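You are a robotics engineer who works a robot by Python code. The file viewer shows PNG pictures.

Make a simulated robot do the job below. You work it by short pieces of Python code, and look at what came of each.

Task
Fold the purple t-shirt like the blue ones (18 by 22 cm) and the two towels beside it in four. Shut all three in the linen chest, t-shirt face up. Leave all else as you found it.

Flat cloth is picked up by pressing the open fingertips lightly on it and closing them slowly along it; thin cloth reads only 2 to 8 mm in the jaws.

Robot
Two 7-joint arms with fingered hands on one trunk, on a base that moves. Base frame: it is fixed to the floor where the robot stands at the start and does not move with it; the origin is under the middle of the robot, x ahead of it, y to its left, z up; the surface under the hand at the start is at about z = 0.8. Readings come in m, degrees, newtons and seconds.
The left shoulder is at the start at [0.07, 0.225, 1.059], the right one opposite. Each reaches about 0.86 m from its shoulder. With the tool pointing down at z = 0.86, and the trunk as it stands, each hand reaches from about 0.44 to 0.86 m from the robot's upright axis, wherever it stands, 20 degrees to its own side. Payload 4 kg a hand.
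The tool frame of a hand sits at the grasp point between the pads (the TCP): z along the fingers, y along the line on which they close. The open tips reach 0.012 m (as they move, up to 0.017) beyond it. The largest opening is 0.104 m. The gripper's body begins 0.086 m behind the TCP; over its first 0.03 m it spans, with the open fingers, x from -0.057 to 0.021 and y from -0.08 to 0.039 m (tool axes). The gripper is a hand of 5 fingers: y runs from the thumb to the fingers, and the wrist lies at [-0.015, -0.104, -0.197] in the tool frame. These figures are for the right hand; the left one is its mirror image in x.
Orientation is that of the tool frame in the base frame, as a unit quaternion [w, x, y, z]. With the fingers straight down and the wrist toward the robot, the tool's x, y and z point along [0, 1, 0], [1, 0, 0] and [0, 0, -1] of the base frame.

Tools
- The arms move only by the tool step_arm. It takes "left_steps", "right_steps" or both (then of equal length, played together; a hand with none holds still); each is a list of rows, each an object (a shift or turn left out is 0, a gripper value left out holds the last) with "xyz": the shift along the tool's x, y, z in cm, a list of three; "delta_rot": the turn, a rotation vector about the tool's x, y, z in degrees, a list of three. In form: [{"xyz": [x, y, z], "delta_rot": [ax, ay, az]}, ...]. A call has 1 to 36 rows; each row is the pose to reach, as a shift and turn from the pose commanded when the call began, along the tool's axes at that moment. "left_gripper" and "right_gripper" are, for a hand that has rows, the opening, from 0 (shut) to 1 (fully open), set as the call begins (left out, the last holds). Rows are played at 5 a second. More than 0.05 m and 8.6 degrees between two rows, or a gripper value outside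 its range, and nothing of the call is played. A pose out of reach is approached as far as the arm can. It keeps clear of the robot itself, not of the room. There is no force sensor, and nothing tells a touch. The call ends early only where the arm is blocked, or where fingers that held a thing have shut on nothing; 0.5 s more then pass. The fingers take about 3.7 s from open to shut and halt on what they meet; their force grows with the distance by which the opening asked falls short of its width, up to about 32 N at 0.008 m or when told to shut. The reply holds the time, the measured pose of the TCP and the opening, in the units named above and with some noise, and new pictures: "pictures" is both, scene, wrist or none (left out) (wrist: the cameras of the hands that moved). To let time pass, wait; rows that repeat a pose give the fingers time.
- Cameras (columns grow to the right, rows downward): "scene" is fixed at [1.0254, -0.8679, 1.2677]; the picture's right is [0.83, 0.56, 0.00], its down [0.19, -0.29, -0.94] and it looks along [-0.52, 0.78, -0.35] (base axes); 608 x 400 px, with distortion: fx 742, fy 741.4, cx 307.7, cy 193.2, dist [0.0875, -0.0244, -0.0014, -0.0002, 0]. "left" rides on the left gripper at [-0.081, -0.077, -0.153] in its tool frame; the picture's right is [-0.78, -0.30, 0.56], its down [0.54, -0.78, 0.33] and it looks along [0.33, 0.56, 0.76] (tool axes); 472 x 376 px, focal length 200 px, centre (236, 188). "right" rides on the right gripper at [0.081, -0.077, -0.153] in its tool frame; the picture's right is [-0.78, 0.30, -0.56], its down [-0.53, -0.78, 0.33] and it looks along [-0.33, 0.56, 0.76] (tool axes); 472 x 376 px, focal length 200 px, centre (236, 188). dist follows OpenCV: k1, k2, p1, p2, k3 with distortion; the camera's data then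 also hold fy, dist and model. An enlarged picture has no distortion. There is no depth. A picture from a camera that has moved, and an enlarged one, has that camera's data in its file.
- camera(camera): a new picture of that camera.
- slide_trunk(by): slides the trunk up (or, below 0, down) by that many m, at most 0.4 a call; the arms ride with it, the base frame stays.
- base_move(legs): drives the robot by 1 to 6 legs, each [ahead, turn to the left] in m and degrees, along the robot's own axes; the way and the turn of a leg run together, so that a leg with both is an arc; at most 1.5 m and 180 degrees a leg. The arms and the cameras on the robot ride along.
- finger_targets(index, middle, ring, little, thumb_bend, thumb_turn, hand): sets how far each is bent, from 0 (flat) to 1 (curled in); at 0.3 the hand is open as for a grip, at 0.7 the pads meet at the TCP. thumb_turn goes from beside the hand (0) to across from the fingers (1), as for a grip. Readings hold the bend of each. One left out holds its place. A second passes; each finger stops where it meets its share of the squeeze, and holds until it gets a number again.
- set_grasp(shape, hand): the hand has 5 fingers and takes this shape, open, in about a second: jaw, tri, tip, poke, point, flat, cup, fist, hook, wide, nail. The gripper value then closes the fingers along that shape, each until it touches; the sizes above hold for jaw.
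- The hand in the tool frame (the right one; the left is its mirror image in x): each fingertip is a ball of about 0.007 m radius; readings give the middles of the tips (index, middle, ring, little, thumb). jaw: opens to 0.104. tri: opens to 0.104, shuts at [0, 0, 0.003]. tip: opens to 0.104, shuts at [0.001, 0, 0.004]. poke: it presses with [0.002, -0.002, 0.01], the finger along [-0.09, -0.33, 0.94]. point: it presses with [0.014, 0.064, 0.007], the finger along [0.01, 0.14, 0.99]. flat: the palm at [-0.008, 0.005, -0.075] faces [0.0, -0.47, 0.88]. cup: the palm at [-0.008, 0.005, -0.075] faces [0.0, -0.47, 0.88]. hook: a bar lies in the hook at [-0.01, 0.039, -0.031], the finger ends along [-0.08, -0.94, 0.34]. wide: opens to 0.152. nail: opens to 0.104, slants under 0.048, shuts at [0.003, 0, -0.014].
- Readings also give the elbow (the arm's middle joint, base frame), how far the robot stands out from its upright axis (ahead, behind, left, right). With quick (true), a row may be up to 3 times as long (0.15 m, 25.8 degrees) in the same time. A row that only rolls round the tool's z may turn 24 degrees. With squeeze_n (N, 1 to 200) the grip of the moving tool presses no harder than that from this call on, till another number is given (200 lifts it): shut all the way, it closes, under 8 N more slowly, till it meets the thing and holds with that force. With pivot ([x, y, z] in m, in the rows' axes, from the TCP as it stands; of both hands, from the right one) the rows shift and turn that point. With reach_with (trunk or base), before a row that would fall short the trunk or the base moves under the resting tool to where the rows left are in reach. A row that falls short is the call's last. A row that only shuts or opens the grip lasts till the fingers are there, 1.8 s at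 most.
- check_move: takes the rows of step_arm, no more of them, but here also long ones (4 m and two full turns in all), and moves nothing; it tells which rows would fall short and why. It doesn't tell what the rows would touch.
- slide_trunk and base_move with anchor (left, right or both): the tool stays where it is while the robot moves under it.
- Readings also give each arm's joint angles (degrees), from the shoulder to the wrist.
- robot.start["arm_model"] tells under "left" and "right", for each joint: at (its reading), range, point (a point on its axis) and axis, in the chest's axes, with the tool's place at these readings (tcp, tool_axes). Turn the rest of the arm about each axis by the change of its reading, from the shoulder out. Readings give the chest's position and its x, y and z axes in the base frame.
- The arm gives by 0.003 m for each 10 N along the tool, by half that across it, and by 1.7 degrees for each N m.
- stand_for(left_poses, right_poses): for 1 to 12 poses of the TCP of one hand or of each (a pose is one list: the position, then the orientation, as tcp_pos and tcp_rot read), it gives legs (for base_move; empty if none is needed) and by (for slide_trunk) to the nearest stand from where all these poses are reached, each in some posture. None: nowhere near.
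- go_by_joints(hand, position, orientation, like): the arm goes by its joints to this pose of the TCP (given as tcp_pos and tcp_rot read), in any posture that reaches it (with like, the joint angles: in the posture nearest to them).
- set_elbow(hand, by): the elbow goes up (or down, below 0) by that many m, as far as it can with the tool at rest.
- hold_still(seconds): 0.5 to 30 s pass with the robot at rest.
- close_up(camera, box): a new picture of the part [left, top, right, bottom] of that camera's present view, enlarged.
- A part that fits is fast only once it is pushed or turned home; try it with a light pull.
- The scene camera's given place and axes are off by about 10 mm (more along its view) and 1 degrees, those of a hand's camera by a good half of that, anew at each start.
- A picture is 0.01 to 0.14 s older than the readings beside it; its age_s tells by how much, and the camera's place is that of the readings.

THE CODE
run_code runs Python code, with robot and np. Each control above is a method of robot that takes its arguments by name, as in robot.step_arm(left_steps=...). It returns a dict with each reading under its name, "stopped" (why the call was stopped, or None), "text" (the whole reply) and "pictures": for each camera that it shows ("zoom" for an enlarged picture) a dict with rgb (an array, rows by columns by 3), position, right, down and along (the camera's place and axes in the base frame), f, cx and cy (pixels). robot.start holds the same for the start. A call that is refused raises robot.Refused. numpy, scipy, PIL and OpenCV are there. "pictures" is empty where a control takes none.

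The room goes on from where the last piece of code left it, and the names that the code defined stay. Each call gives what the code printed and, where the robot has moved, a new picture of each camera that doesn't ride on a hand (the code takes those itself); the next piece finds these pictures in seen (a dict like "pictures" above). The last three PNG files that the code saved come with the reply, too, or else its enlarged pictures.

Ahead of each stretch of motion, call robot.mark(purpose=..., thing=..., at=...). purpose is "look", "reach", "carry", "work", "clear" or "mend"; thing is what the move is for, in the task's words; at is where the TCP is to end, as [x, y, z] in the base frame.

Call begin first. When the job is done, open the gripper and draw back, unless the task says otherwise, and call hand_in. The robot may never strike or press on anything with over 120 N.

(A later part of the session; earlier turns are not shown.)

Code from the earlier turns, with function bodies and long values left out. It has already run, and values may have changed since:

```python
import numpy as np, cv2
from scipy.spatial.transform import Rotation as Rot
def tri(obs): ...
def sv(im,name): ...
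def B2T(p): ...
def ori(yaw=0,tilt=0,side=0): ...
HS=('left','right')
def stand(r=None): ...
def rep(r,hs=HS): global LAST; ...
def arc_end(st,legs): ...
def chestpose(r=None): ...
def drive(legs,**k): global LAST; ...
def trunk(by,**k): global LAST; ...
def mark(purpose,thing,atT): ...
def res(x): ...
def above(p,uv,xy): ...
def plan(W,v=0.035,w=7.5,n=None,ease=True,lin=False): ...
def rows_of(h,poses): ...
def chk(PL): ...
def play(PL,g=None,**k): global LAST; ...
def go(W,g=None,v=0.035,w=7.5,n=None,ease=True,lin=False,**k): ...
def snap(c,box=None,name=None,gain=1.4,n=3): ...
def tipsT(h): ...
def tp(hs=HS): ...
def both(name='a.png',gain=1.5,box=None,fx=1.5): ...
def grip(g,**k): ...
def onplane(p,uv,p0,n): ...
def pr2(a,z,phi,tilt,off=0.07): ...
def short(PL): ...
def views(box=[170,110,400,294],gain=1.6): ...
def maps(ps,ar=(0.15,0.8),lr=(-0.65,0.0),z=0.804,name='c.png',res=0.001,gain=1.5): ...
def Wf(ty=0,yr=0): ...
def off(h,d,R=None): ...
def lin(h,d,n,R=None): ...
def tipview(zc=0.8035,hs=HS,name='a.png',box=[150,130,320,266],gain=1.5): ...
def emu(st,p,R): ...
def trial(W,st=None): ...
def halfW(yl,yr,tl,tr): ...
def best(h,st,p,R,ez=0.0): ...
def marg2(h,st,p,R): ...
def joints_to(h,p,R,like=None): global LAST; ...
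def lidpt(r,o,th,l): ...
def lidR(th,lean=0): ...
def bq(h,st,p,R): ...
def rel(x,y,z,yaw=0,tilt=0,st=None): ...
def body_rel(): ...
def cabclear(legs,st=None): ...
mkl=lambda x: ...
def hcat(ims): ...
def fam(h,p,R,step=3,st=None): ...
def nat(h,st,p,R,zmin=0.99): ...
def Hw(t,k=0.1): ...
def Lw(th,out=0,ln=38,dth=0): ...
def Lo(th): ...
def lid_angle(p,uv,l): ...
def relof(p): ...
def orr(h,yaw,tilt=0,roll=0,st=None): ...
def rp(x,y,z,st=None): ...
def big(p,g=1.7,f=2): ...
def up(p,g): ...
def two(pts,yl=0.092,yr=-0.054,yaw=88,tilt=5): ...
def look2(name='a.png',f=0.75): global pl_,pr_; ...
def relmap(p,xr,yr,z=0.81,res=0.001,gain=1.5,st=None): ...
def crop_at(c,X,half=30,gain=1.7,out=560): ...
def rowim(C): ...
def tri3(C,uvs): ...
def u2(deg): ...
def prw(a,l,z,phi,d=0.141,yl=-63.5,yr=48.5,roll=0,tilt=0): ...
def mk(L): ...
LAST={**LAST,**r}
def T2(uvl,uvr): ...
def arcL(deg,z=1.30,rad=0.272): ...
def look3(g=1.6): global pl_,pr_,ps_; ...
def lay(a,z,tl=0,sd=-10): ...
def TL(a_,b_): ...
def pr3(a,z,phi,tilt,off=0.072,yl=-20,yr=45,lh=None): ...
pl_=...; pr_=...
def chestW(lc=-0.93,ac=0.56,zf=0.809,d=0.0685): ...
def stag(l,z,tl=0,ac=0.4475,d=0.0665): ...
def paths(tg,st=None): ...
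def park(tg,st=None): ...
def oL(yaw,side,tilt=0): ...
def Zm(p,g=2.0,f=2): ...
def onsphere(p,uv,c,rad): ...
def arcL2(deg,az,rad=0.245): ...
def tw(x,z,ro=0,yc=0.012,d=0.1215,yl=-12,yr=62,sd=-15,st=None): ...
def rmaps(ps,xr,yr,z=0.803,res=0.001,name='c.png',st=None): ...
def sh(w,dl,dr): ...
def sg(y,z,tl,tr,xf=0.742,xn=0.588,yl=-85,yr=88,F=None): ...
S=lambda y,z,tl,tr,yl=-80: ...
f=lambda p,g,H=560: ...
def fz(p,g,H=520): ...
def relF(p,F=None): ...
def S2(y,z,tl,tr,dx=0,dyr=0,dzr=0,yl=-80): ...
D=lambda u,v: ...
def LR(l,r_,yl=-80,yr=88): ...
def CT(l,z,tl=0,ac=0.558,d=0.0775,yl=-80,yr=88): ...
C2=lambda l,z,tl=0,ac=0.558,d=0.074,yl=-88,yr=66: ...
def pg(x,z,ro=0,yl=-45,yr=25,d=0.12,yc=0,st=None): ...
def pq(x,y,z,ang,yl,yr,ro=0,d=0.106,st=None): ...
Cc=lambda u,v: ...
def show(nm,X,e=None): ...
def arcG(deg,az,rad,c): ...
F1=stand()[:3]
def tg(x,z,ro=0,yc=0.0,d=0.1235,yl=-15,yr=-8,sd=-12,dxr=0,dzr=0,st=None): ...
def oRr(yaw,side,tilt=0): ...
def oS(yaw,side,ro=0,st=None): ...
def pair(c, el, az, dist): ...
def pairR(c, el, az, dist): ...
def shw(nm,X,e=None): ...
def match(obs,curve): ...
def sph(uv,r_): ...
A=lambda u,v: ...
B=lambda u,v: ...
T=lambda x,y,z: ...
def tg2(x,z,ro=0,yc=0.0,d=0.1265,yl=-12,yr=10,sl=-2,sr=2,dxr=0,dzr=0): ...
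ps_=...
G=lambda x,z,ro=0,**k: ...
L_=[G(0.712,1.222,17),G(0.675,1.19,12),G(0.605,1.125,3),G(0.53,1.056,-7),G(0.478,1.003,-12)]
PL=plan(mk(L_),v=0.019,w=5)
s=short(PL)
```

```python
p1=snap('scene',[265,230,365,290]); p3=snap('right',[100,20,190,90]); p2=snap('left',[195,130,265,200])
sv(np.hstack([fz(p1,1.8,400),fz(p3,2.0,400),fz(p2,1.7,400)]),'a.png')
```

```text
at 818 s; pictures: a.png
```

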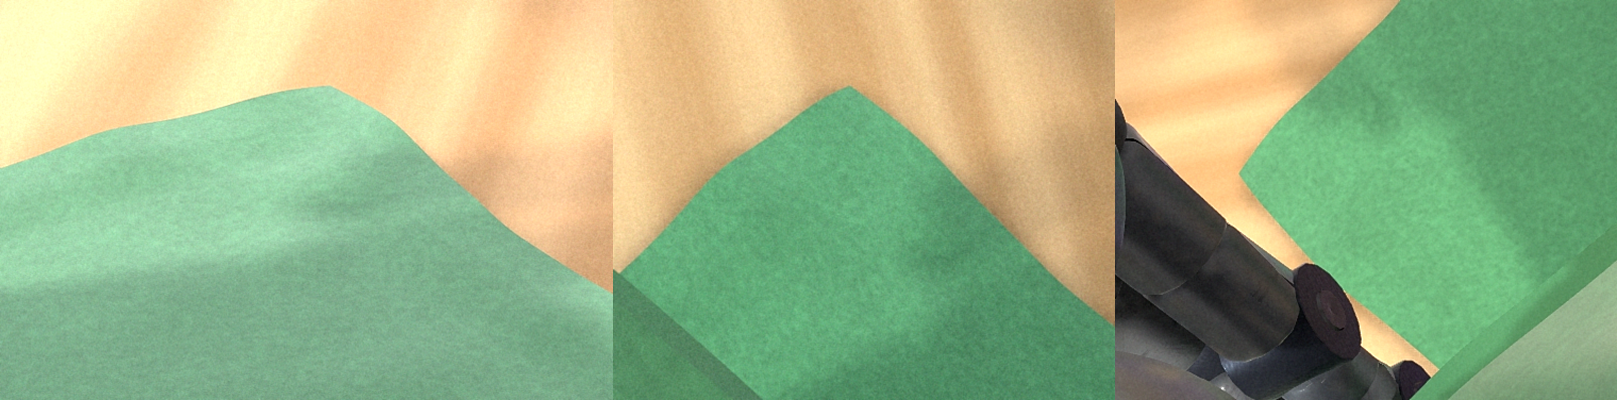

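```python
c_=rp(0.7195,0.02,0,F1); F2=(c_[0],c_[1],F1[2]+7.0)
def G2(u,z,ro=0,v=0.0,d=0.1275,dul=0,dur=0,yl=-14,yr=10,sl=0,sr=0):
    return {'left':(rp(u+dul,v+d,z,F2),oS(yl,sl,ro,F2)),'right':(rp(u+dur,v-d,z,F2),oS(yr,sr,ro,F2))}
L_=[G2(-0.212,0.995,-10,0.004,dul=0.008,dur=-0.008),G2(-0.16,0.962,-6),G2(-0.11,0.917,-3),G2(-0.066,0.872,0),G2(-0.038,0.84,2)]
PL=plan(mk(L_),v=0.017,w=5); s=short(PL); print(len(PL['left']),s)
if s.startswith('every'):
    mark('work','towels',G2(-0.022,0.822)['right'][0])
    r=play(PL); look3(); rmaps([pl_,pr_,ps_],(-0.28,0.07),(-0.2,0.2),z=0.808,res=0.0008,st=F2)
```

```text
19 every row is in reach
t=821.9 stopped: None stand [-3.5000e-02 -7.6600e-01  3.5911e+01  1.1390e+00]
   left [ 0.4208 -0.2595  0.8402] err mm [-0.7  0.3  0.2] deg 0.1 w 0.0 q [  96   31 -118   84   58  -43   68]
   right [ 0.5955 -0.4464  0.8402] err mm [0.4 0.2 0.2] deg 0.3 w 0.0 q [  91   26 -112   72   68  -38   46]
at 822 s; pictures: scene, b.png, a.png, c.png
```

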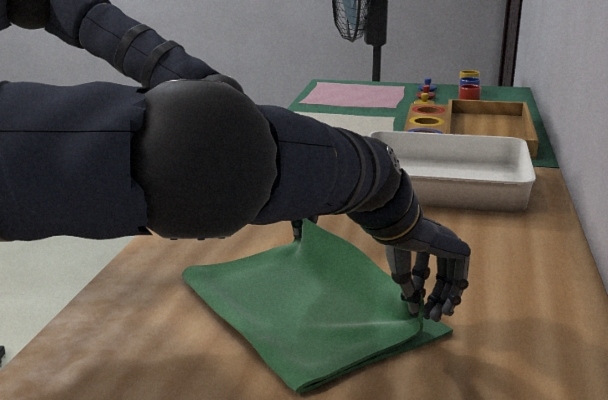

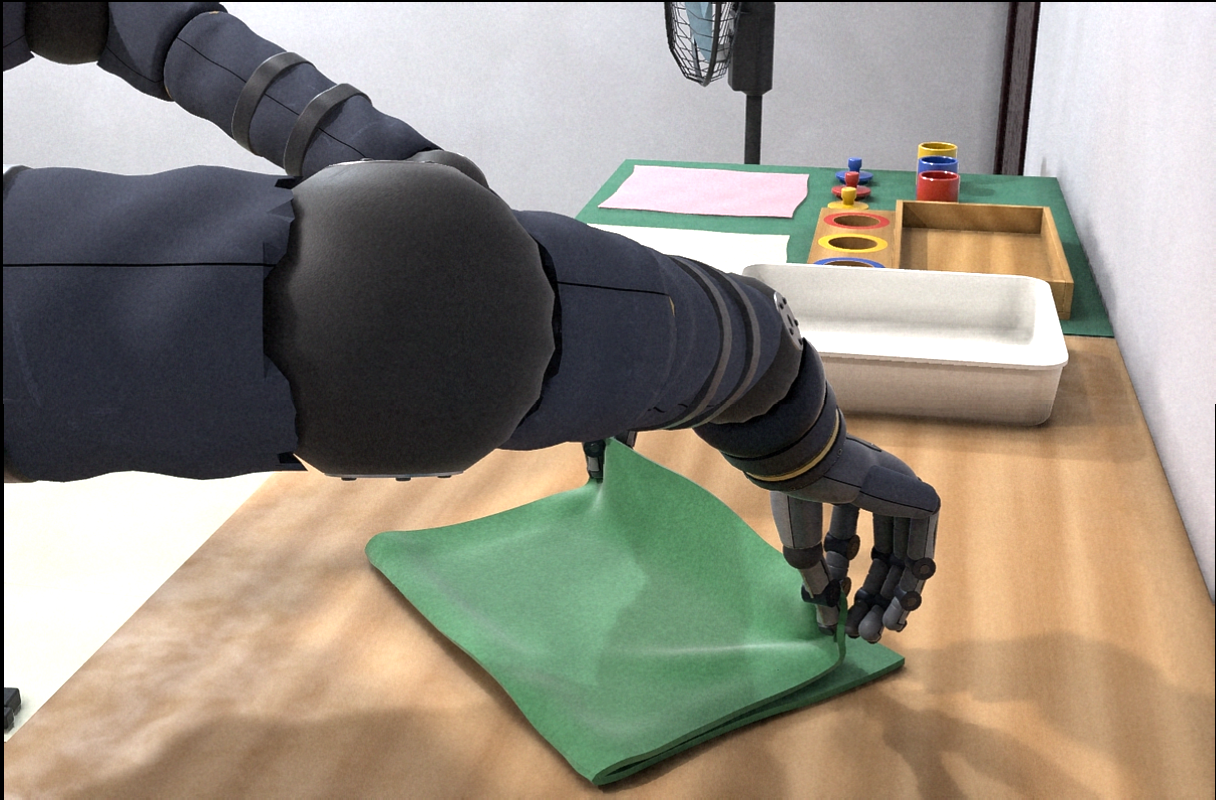

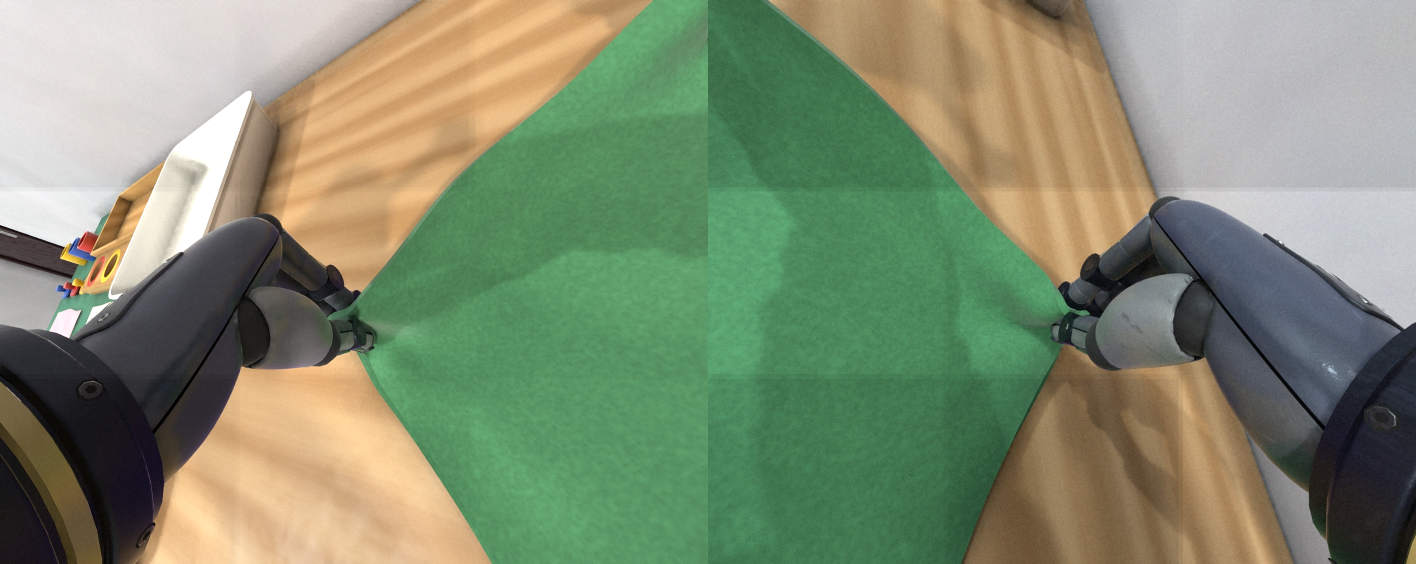

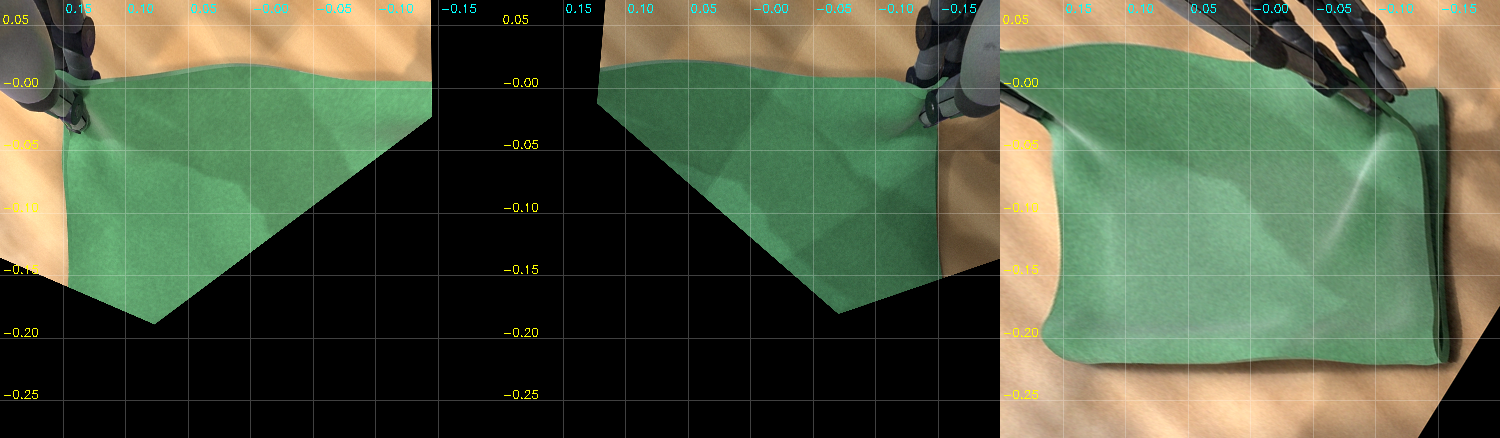

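```python
r=go(mk([G2(-0.028,0.828,5)]),n=2)
L_=[G2(-0.022,0.828,6,d=0.129),G2(-0.008,0.829,6,d=0.131),G2(0.008,0.831,6,d=0.134),G2(0.015,0.85,5,d=0.136)]
PL=plan(mk(L_),v=0.007,w=3); s=short(PL); print(len(PL['left']),s)
if s.startswith('every'):
    mark('clear','towels',L_[-1]['right'][0])
    r=play(PL,{'left':0.22,'right':0.22})
    r=go({'left':[(rp(-0.03,0.14,0.92,F2),ori(F2[2]-45))],'right':[(rp(-0.09,-0.11,0.93,F2),ori(F2[2]+45))]},{'left':0.5,'right':0.5},v=0.028)
    look3(); rmaps([pl_,pr_,ps_],(-0.28,0.07),(-0.2,0.2),z=0.81,res=0.0008,st=F2)
```

```text
t=822.7 stopped: None stand [-3.5000e-02 -7.6600e-01  3.5911e+01  1.1400e+00]
   left [ 0.4277 -0.2531  0.8279] err mm [-1.1 -0.  -0.1] deg 0.3 w 0.0 q [  93   30 -118   83   52  -42   71]
   right [ 0.6022 -0.4393  0.8288] err mm [-0.2  0.5  0.8] deg 0.2 w 0.0 q [  90   25 -113   71   63  -35   50]
10 every row is in reach
t=825.0 stopped: None stand [-3.5000e-02 -7.6600e-01  3.5911e+01  1.1410e+00]
   left [ 0.4545 -0.2165  0.8503] err mm [-0.1  1.   0.3] deg 0.4 w 0.0232 q [  94   27 -117   72   62  -38   60]
   right [ 0.6402 -0.4162  0.8506] err mm [0.5 0.6 0.6] deg 0.4 w 0.0232 q [  88   20 -109   57   76  -35   33]
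t=827.0 stopped: None stand [-3.5000e-02 -7.6600e-01  3.5911e+01  1.1390e+00]
   left [ 0.4181 -0.2446  0.9205] err mm [-0.7  0.7  0.5] deg 0.1 w 0.0509 q [  98   36 -108   76  100  -42    0]
   right [ 0.5453 -0.4689  0.9302] err mm [0.2 0.4 0.2] deg 0.2 w 0.0509 q [  95   34 -100   78  101  -47  -10]
at 827 s; pictures: scene, b.png, a.png, c.png
```

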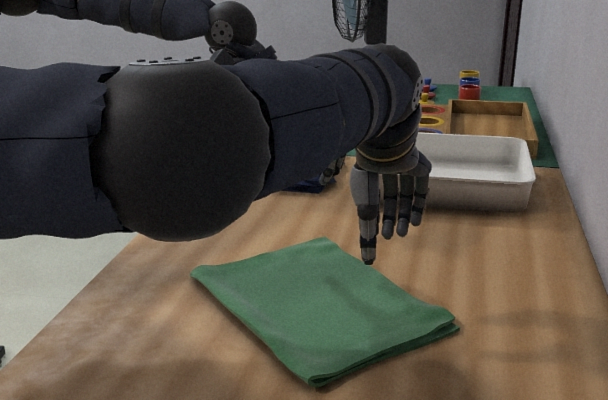

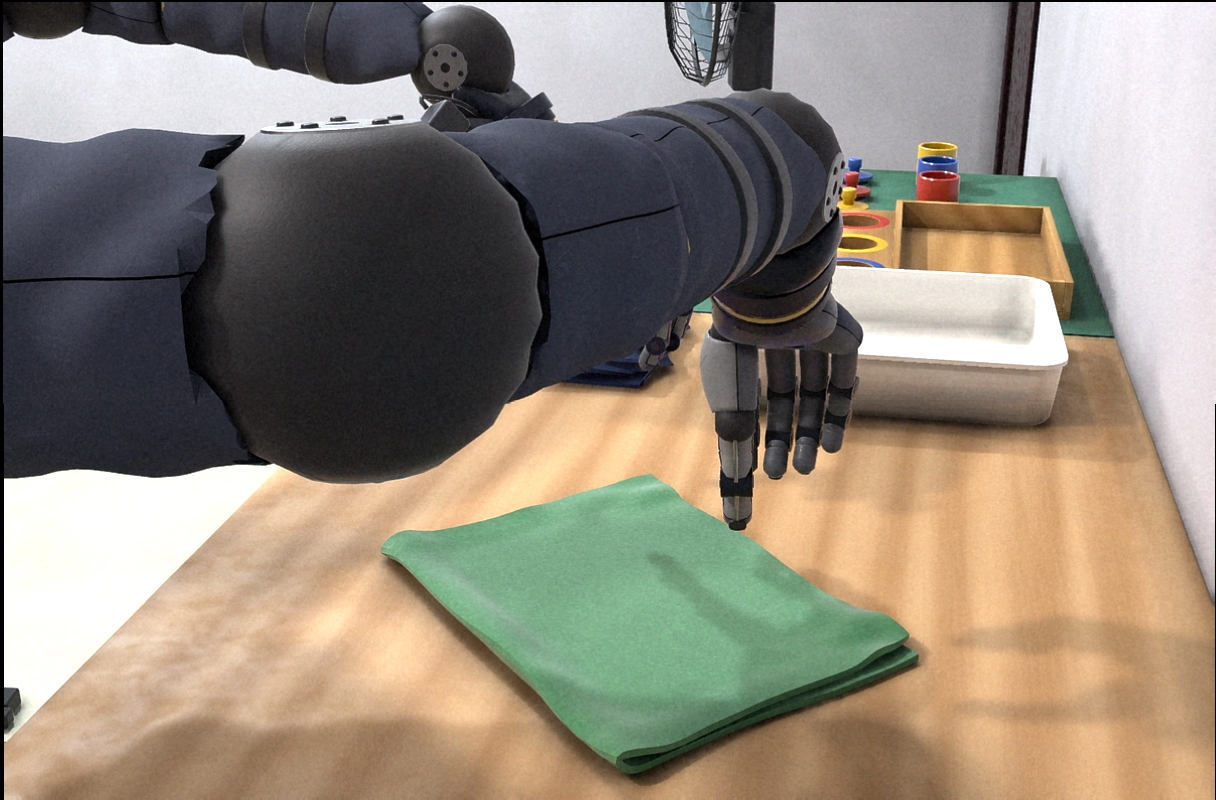

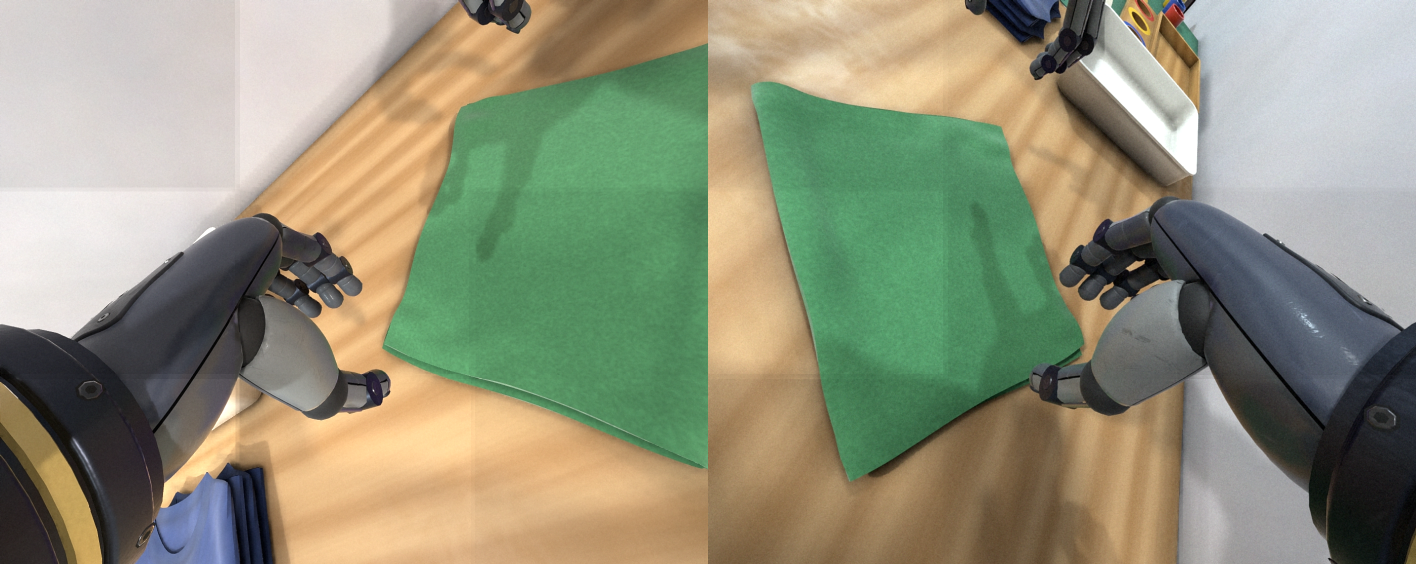

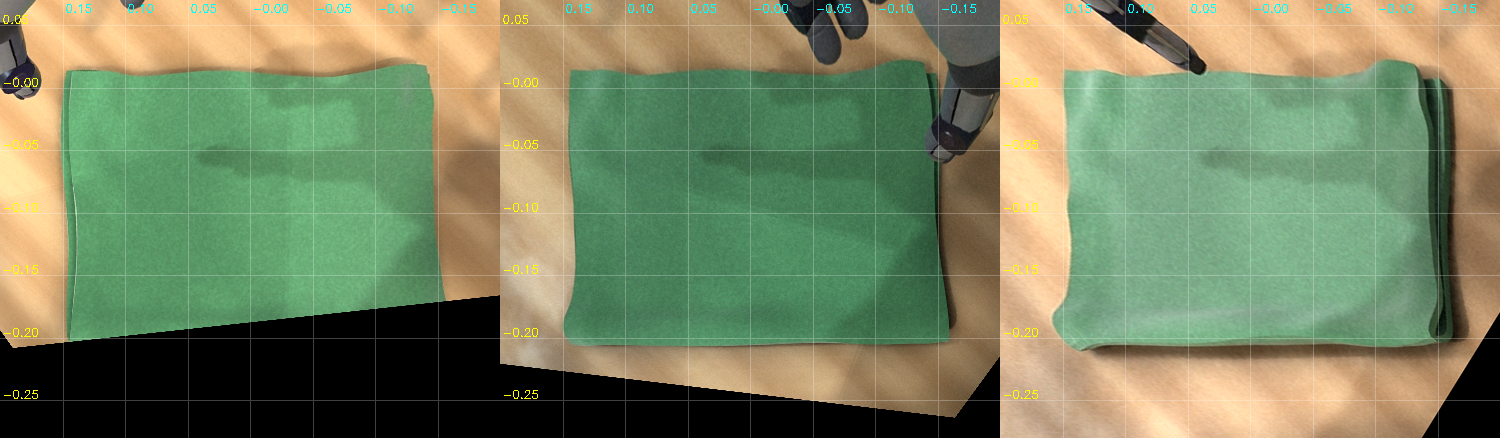

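```python
def M(z,uf=-0.02,un=-0.176,v=-0.001,yl=-86,yr=90,tl=1,tr=0): return {'left':(rp(uf,v,z,F2),ori(F2[2]+yl,tl)),'right':(rp(un,v,z,F2),ori(F2[2]+yr,tr))}
st=stand(); w=M(0.8165); print([marg2(h,st,*w[h]) for h in HS])
L_=[{'left':(rp(-0.022,0.05,0.895,F2),ori(F2[2]-72)),'right':(rp(-0.16,-0.04,0.90,F2),ori(F2[2]+76))},M(0.842)]
PL=plan(mk(L_),v=0.026,w=7); s=short(PL); print(len(PL['left']),s)
if s.startswith('every'):
    mark('reach','towels',w['right'][0])
    r=play(PL,{'left':0.68,'right':0.68}); tp(); tipview(0.81,box=[130,110,330,290]); p1=snap('scene',[170,180,470,400]); sv(fz(p1,1.7,640),'b.png')
```

```text
[-1, 46]
9 every row is in reach
t=829.3 stopped: None stand [-3.5000e-02 -7.6600e-01  3.5911e+01  1.1390e+00]
   left [ 0.5217 -0.3411  0.8421] err mm [-0.5  0.6  0.1] deg 0.3 w 0.0711 q [ 80  -1 -86  16 120 -66 -72]
   right [ 0.4076 -0.4472  0.8415] err mm [-0.3  0.8 -0.5] deg 0.2 w 0.0711 q [ 81  24 -94  76 114 -56 -55]
     left tips z [0.8383 0.8395 0.8435 0.8547 0.8378] y [ 0.0419  0.0424  0.0426  0.0416 -0.0434] [0.43, 0.43, 0.43, 0.45, 0.43, 0.99]
     right tips z [0.837  0.8369 0.8417 0.8537 0.8389] y [ 0.0417  0.043   0.0415  0.0405 -0.0423] [0.43, 0.43, 0.43, 0.45, 0.43, 0.99]
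at 829 s; pictures: scene, a.png, b.png
```

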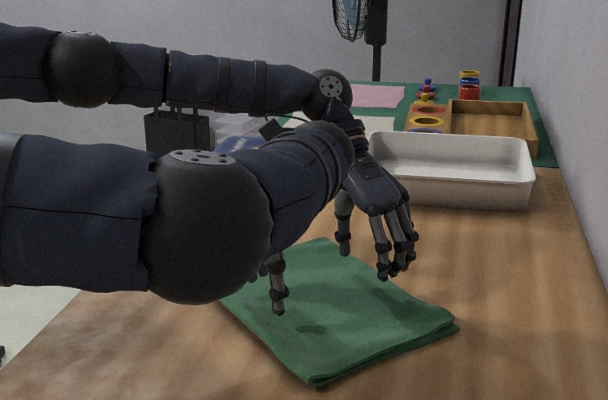

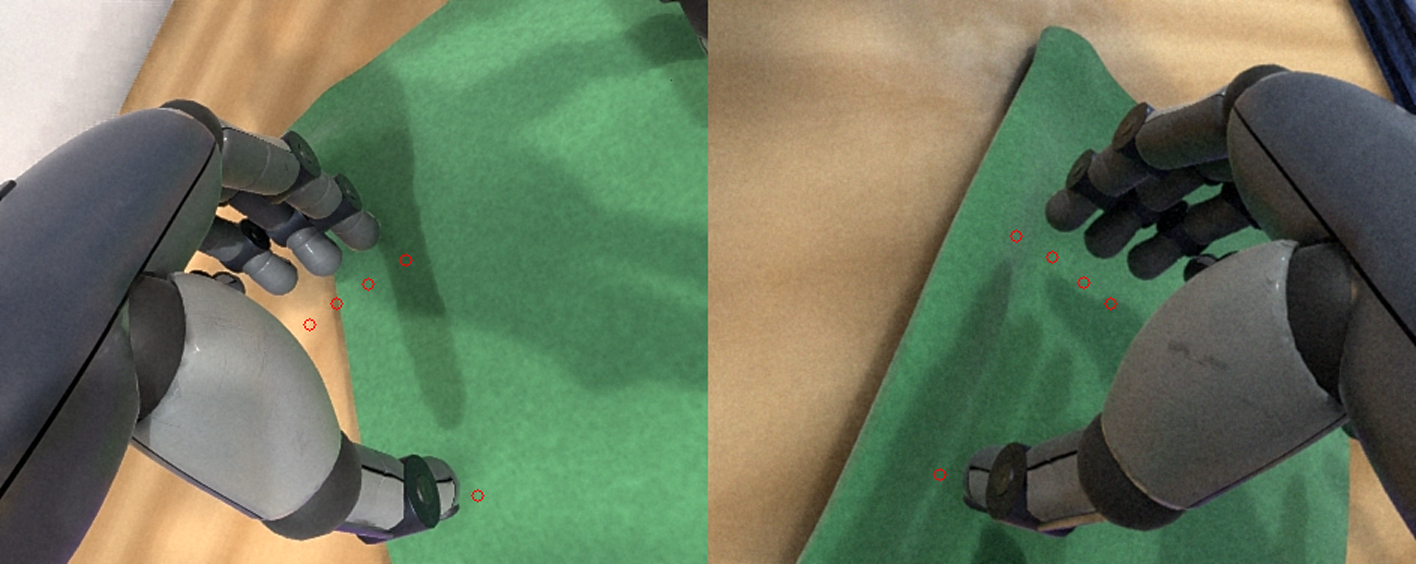

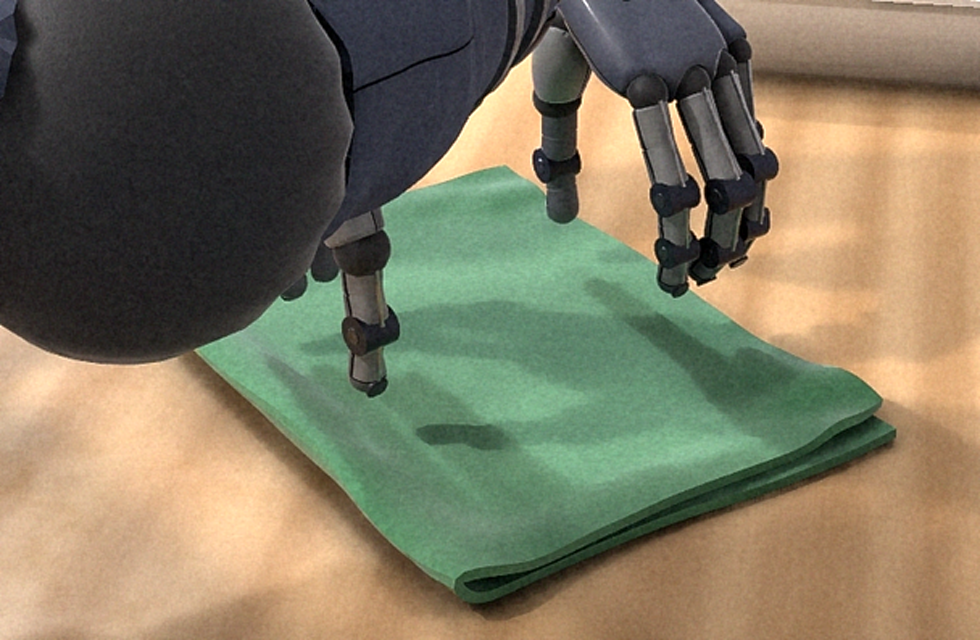

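```python
w=M(0.8165,tr=1.3)
for tn in (-8,-11,-14): print(tn,[marg2(h,tuple(arc_end(st,[[0,tn]]))+(st[3],),*w[h]) for h in HS])
r=drive([[0,-11]],anchor='both')
r=go(mk([w]),n=3); tp()
mark('work','towels',w['right'][0])
r=grip({'left':0,'right':0}); tp()
if max(LAST['left_grip_width'],LAST['right_grip_width'])>0.02: r=grip({'left':0,'right':0}); tp()
both('a.png',box=[130,110,330,290]); p1=snap('scene',[170,180,470,400]); sv(fz(p1,1.7,640),'b.png')
```

```text
-8 [39, 33]
-11 [45, 28]
-14 [51, 23]
t=832.0 stopped: None stand [-0.035 -0.765 24.999  1.14 ]
   left [ 0.5202 -0.3394  0.8422] err mm [0. 0. 0.] deg 0.0 w 0.0711 q [ 81  28 -92  50 119 -56 -57]
   right [ 0.4069 -0.4454  0.8416] err mm [0. 0. 0.] deg 0.0 w 0.0711 q [ 80   5 -92  61 115 -62 -62]
t=833.1 stopped: None stand [-0.036 -0.766 25.003  1.14 ]
   left [ 0.5221 -0.3419  0.8184] err mm [-0.1 -0.1  1.9] deg 0.3 w 0.0711 q [ 78  26 -90  48 119 -55 -60]
   right [ 0.4075 -0.4481  0.8182] err mm [-0.4 -0.2  1.7] deg 0.2 w 0.0707 q [ 77   5 -92  59 115 -61 -65]
     left tips z [0.8147 0.8158 0.8199 0.831  0.814 ] y [ 0.0419  0.0424  0.0426  0.0416 -0.0434] [0.43, 0.43, 0.43, 0.45, 0.43, 0.99]
     right tips z [0.8144 0.8158 0.8192 0.8312 0.8148] y [ 0.0417  0.0424  0.0415  0.0405 -0.0423] [0.43, 0.43, 0.43, 0.45, 0.43, 0.99]
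t=836.8 stopped: None stand [-0.036 -0.766 25.007  1.14 ]
   left [ 0.5219 -0.3427  0.8195] err mm [-0.3 -1.   3. ] deg 0.3 w 0.0 q [ 78  26 -90  48 119 -55 -60]
   right [ 0.4078 -0.4474  0.8189] err mm [-0.2  0.5  2.4] deg 0.3 w 0.0 q [ 77   5 -92  59 115 -61 -65]
     left tips z [0.8142 0.8148 0.8185 0.8307 0.8155] y [ 0.0038  0.0043  0.001   0.0016 -0.0153] [0.69, 0.71, 0.71, 0.71, 0.66, 1.0]
     right tips z [0.8136 0.8142 0.8174 0.8318 0.8144] y [ 0.004   0.0062  0.0008  0.0019 -0.0157] [0.69, 0.7, 0.71, 0.72, 0.66, 1.0]
at 837 s; pictures: scene, a.png, b.png
```

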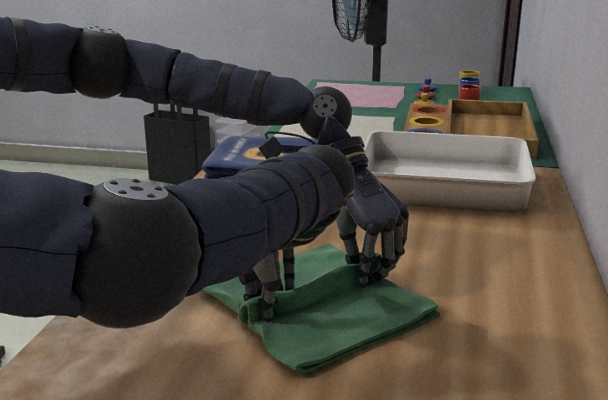

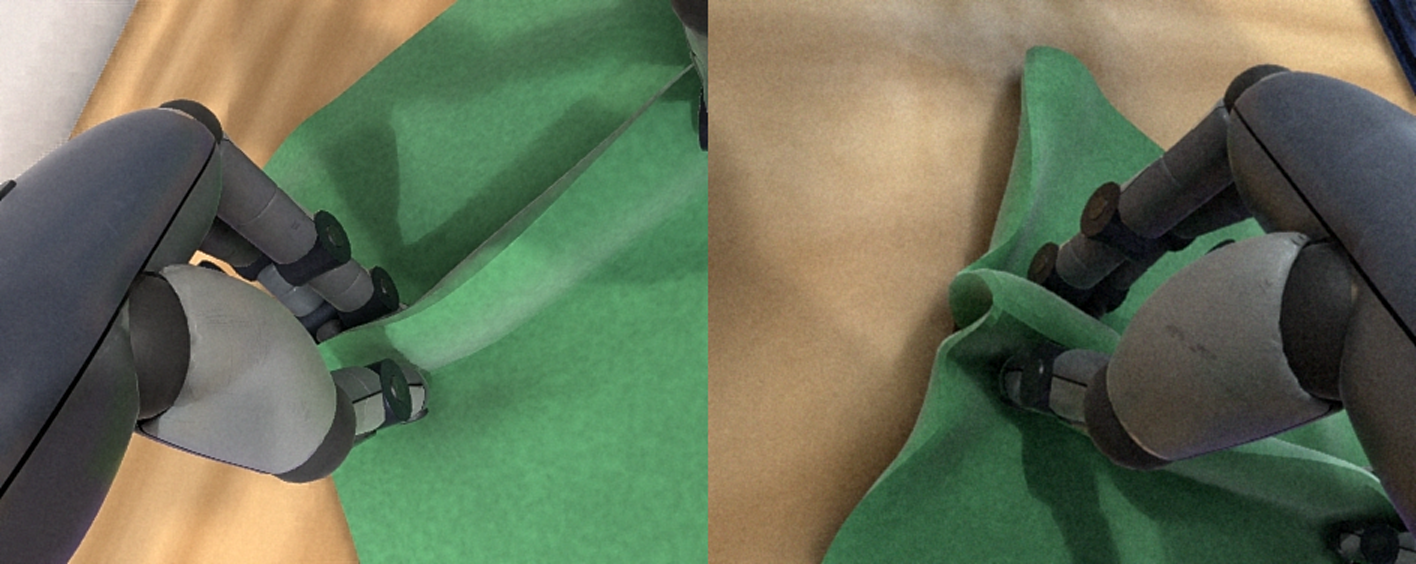

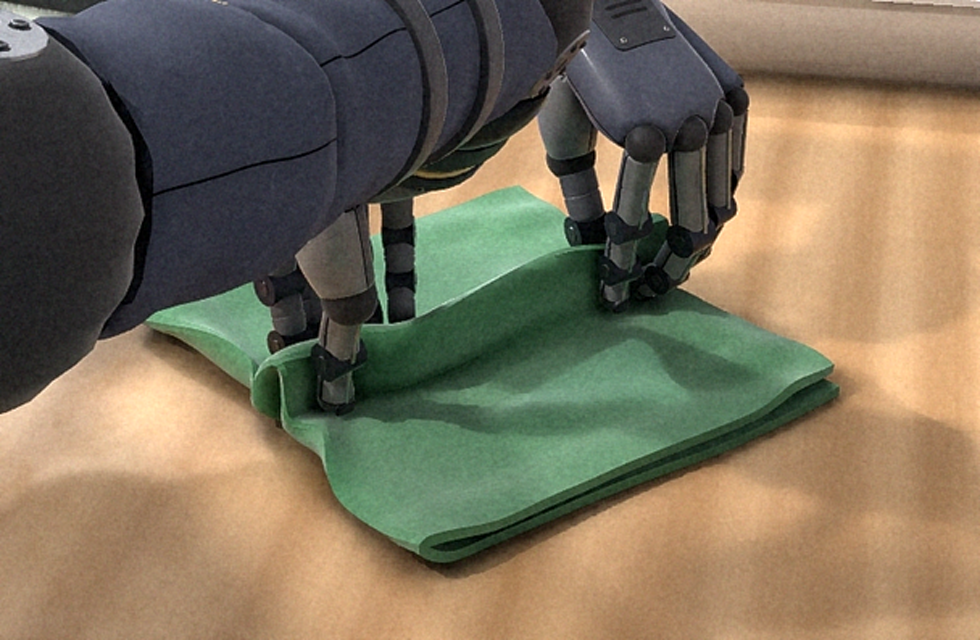

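```python
L_=[M(0.87,uf=-0.022,un=-0.174,tr=1),M(0.98,uf=-0.025,un=-0.175,tr=0)]
PL=plan(mk(L_),v=0.018); s=short(PL); print(len(PL['left']),s)
if s.startswith('every'):
    mark('carry','towels',[0.48,-1.01,0.875])
    r=play(PL); look2('a.png'); p1=snap('scene',[190,120,450,360]); sv(fz(p1,2.0,700),'b.png')
```

```text
11 every row is in reach
t=839.7 stopped: None stand [-0.035 -0.766 24.999  1.138]
   left [ 0.5183 -0.3453  0.9803] err mm [-0.2 -0.1  0.3] deg 0.1 w 0.0 q [ 94  30 -92  56 120 -65 -48]
   right [ 0.4089 -0.4475  0.9807] err mm [ 0.3 -0.2  0.7] deg 0.1 w 0.0 q [ 92   7 -86  64 120 -71 -54]
at 843 s; pictures: scene, a.png, b.png
```

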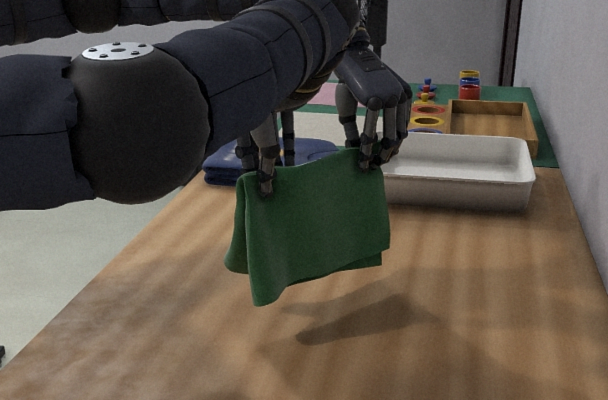

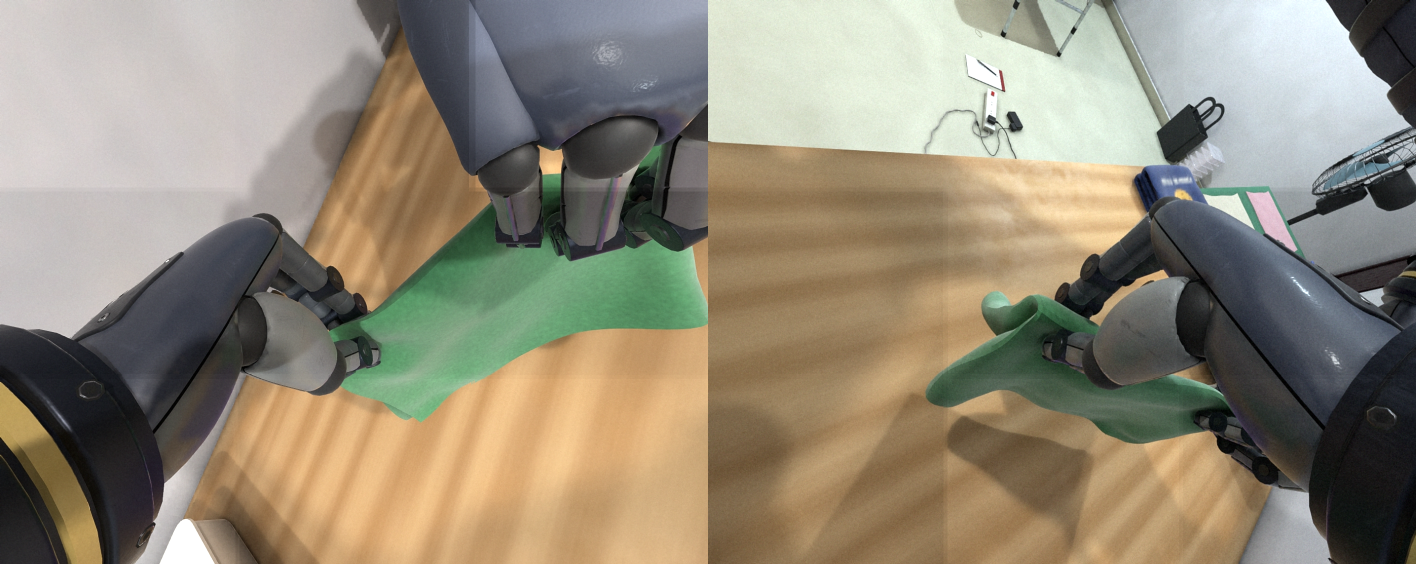

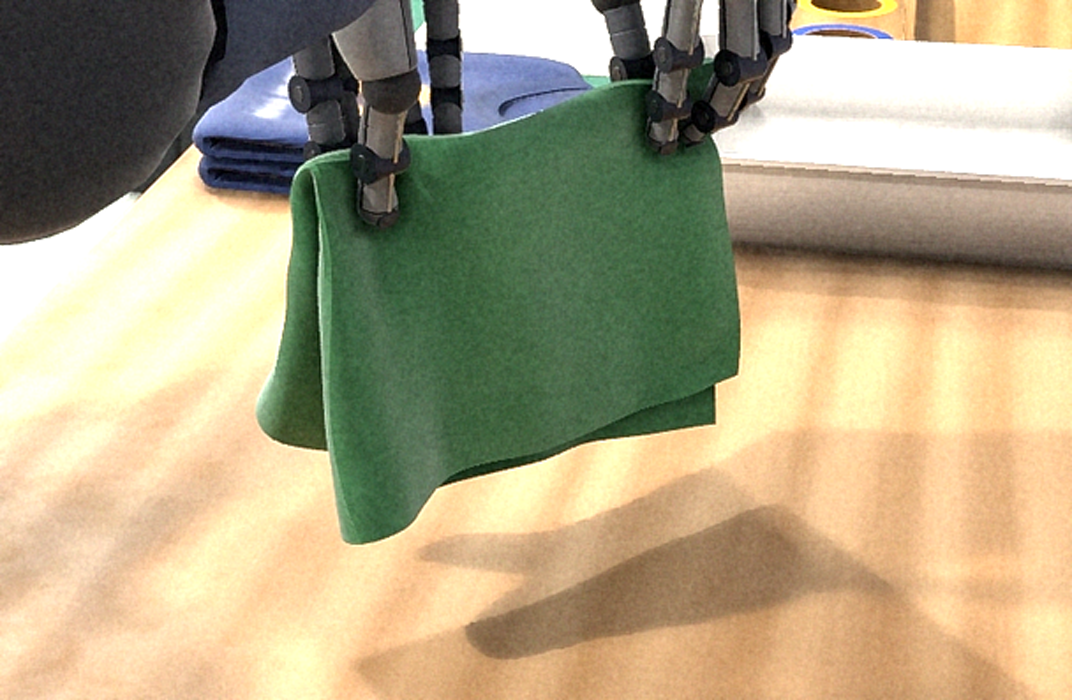

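```python
s0=stand()
C3=lambda l,z,tl=0,tr=None,ac=0.552,d=0.075: {'left':(np.array([ac+d,l,z]),ori(-86,tl)),'right':(np.array([ac-d,l,z]),ori(88,-(tl if tr is None else tr)))}
key=[C3(-1.10,1.08,10),C3(-1.125,1.02,25),C3(-1.12,0.972,30),C3(-1.055,0.915,27),C3(-1.025,0.892,20)]
for leg in ([0.075,-60],[0.075,-56],[0.05,-58],[0.03,-56],[0.0,-52]):
    stC=tuple(arc_end(s0,[leg]))+(s0[3],)
    print(leg,np.round(stC,3),[[marg2(h,stC,*w[h]) for w in key] for h in HS],cabclear([leg])[0].round(2))
def lidclear(legs,stC,w):
    worst=9
    for h in HS:
        p,R=emu(stC,*w[h]); pts=np.array([[x,y,z] for x in (-0.058,0.058) for y in (-0.08,0.06) for z in (0,-0.12)]+[[0,-0.104,-0.197]])@R.T+p
        rel_=np.array([relof(q) for q in pts]); s_=np.array(s0[:3])
        for lg in legs:
            for u in np.linspace(0,1,40):
                e=arc_end(s_,[[lg[0]*u,lg[1]*u]]); X=rel_@Rot.from_euler('z',e[2],degrees=True).as_matrix().T+[e[0],e[1],0]
                m=X[:,1]<-0.85
                if m.any(): worst=min(worst,(0.735+0.13*(X[m,2]-0.912)-X[m,0]).min())
            s_=arc_end(s_,[lg])
    return worst
for leg in ([0.075,-60],[0.05,-58]):
    stC=tuple(arc_end(s0,[leg]))+(s0[3],); print(leg,lidclear([leg],stC,C3(-1.09,1.08,10,ac=0.54)))
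```

```text
[0.075, -60] [  0.036  -0.772 -35.001   1.138] [[54, 58, 61, 55, 53], [26, 34, 34, 31, 31]] 0.12
[0.075, -56] [  0.037  -0.769 -31.001   1.138] [[46, 51, 54, 59, 58], [27, 34, 35, 37, 37]] 0.12
[0.05, -58] [ 1.3000e-02 -7.6900e-01 -3.3001e+01  1.1380e+00] [[48, 53, 55, 63, 61], [24, 32, 32, 31, 30]] 0.12
[0.03, -56] [-6.0000e-03 -7.6700e-01 -3.1001e+01  1.1380e+00] [[42, 47, 49, 57, 60], [23, 31, 32, 31, 30]] 0.12
[0.0, -52] [ -0.035  -0.766 -27.001   1.138] [[24, 36, 38, 48, 50], [22, 31, 32, 32, 32]] 0.12
[0.075, -60] 0.01254035323160163
[0.05, -58] 0.005959766338660577
at 843 s; pictures: none, as the robot has not moved
```

```python
r=go(mk([M(1.085,uf=-0.03,un=-0.18,tr=0)]),v=0.028)
legs=[[0,-30.5-stand()[2]]]; print(cabclear(legs))
r=drive(legs)
L_=[C3(-1.06,1.085,8),C3(-1.12,1.03,26)]
PL=plan(mk(L_),v=0.022,w=5); s=short(PL); print(len(PL['left']),s,np.round([np.linalg.norm(a[0]-b[0]) for a,b in zip(PL['left'],PL['right'])],3))
if s.startswith('every') and not r['stopped']:
    r=play(PL)
look2('a.png'); print([B2T(LAST[h+'_elbow']).round(3) for h in HS])
```

```text
t=844.6 stopped: None stand [-0.035 -0.766 24.999  1.139]
   left [ 0.5147 -0.3489  1.0851] err mm [-0.2 -0.3  0.1] deg 0.1 w 0.0 q [103  27 -88  51 120 -75 -44]
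   right [ 0.4056 -0.4504  1.0851] err mm [0.6 0.2 0.1] deg 0.1 w 0.0 q [101   5 -82  59 124 -80 -51]
(np.float64(0.11871069613140789), array([ -0.035,  -0.766, -30.5  ]))
t=847.6 stopped: None stand [ -0.034  -0.765 -30.355   1.139]
   left [ 0.6212 -0.9807  1.085 ] err mm [0. 0. 0.] deg 0.0 w 0.0 q [103  27 -88  51 120 -75 -44]
   right [ 0.4747 -0.948   1.0846] err mm [0. 0. 0.] deg 0.0 w 0.0 q [101   5 -82  59 124 -80 -51]
11 every row is in reach [0.15  0.149 0.149 0.15  0.15  0.15  0.15  0.15  0.15  0.15  0.15 ]
t=850.3 stopped: None stand [ -0.035  -0.766 -30.327   1.139]
   left [ 0.627  -1.1208  1.03  ] err mm [ 0.  -0.8 -0. ] deg 0.3 w 0.0 q [ 88  21 -80  52 118 -41 -40]
   right [ 0.4768 -1.1209  1.0297] err mm [-0.2 -0.9 -0.3] deg 0.2 w 0.0 q [102   5 -92  45 110 -95 -76]
[array([ 0.462, -0.68 ,  1.133]), array([ 0.187, -1.166,  1.208])]
at 852 s; pictures: scene, a.png
```

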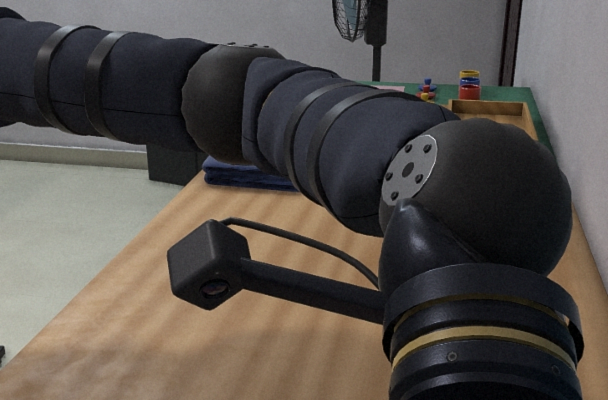

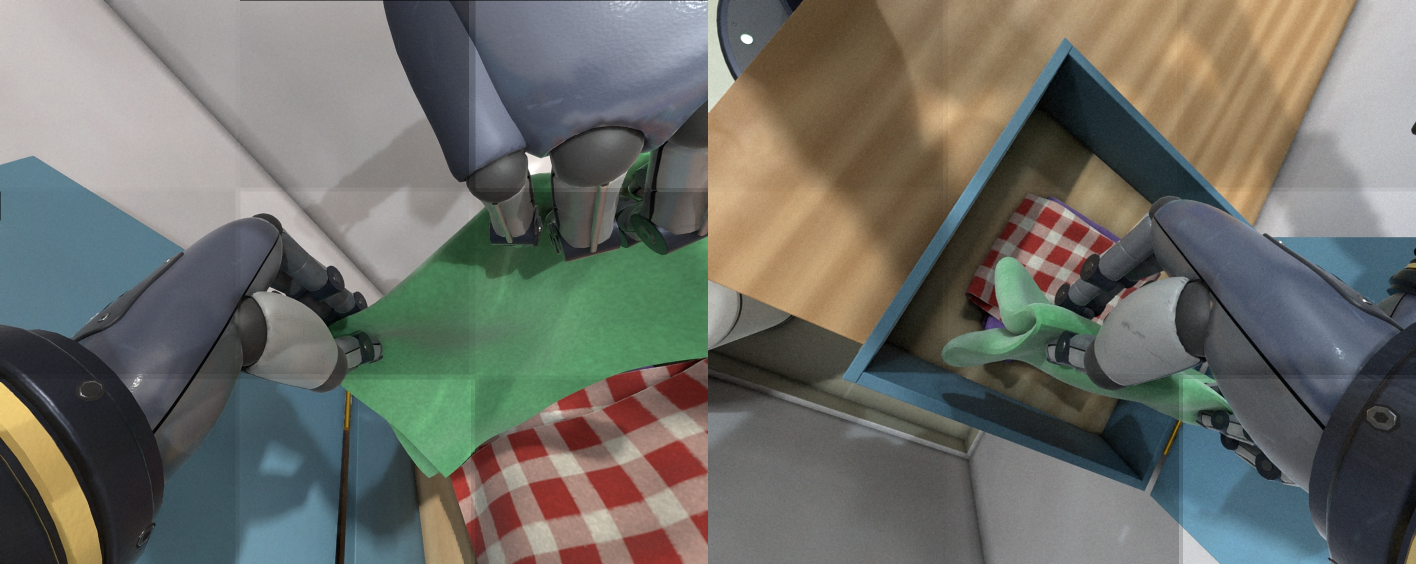

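```python
import inspect, linecache
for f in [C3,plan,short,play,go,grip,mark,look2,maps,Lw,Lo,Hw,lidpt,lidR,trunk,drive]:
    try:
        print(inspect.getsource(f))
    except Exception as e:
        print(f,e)
look2('a')
```

```text
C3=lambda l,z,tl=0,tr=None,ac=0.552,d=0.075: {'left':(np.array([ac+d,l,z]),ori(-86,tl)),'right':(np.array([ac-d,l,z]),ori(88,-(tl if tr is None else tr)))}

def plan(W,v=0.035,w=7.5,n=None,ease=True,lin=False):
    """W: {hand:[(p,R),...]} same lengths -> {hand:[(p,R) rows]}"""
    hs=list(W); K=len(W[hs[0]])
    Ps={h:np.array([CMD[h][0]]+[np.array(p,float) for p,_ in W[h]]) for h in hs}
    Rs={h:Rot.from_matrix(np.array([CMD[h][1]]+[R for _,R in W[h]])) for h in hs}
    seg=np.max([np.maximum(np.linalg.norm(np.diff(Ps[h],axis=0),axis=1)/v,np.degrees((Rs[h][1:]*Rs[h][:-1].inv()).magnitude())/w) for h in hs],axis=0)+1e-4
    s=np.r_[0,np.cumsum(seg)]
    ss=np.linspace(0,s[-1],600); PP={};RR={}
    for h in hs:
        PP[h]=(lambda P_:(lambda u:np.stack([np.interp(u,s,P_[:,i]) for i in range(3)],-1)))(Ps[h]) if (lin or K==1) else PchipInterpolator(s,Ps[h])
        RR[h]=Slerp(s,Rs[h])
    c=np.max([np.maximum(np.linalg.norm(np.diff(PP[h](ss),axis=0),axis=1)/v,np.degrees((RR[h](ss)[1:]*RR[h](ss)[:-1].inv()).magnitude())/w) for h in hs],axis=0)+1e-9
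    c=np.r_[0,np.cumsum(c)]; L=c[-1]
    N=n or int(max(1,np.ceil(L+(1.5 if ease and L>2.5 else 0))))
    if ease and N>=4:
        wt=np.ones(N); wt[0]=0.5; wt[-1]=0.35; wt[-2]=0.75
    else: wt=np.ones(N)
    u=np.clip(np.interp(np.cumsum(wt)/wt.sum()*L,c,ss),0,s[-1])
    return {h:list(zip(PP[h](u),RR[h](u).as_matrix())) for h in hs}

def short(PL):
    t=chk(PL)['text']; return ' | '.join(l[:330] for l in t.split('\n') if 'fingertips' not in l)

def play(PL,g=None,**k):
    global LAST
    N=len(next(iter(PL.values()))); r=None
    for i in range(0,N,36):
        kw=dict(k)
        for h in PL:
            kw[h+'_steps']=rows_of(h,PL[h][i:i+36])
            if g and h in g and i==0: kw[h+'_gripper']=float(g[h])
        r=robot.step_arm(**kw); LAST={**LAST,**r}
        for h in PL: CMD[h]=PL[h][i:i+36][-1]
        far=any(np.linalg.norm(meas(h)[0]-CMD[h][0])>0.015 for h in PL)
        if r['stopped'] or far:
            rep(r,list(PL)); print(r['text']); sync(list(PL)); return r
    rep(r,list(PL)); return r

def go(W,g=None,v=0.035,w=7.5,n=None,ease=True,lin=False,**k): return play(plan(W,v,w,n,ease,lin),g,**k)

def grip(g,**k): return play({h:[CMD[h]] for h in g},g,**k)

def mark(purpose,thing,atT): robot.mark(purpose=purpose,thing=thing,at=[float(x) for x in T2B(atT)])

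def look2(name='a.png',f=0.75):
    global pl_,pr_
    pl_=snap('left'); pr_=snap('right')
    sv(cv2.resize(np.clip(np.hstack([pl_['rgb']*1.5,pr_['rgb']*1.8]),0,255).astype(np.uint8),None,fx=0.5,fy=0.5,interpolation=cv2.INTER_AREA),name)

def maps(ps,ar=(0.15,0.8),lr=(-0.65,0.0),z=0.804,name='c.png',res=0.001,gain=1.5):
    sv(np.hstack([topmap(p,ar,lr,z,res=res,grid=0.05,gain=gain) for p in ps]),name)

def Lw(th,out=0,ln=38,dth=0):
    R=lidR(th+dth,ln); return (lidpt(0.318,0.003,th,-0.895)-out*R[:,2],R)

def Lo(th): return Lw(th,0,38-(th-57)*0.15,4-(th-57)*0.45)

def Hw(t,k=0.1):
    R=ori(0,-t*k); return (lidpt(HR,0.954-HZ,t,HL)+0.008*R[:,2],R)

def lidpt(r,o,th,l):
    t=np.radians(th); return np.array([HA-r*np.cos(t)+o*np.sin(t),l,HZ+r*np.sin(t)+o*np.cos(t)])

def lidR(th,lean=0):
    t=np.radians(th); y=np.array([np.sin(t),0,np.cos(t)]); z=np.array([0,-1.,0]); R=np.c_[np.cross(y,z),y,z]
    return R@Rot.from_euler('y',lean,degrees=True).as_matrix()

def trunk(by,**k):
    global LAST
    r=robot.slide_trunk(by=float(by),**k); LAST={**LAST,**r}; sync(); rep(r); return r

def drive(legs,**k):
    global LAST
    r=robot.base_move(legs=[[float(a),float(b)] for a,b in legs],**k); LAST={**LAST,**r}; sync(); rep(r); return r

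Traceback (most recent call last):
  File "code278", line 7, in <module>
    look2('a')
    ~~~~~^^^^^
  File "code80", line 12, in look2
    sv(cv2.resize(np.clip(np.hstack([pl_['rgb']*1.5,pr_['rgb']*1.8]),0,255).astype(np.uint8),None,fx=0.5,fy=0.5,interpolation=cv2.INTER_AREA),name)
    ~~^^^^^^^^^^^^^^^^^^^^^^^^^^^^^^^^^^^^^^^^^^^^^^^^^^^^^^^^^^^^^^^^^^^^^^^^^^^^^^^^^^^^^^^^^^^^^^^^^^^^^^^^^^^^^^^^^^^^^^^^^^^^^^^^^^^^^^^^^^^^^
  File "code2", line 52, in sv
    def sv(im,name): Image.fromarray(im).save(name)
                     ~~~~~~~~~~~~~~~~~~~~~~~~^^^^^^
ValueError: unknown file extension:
at 852 s; pictures: 3500_zoom.png, 3501_zoom.png, 3502_zoom.png
```

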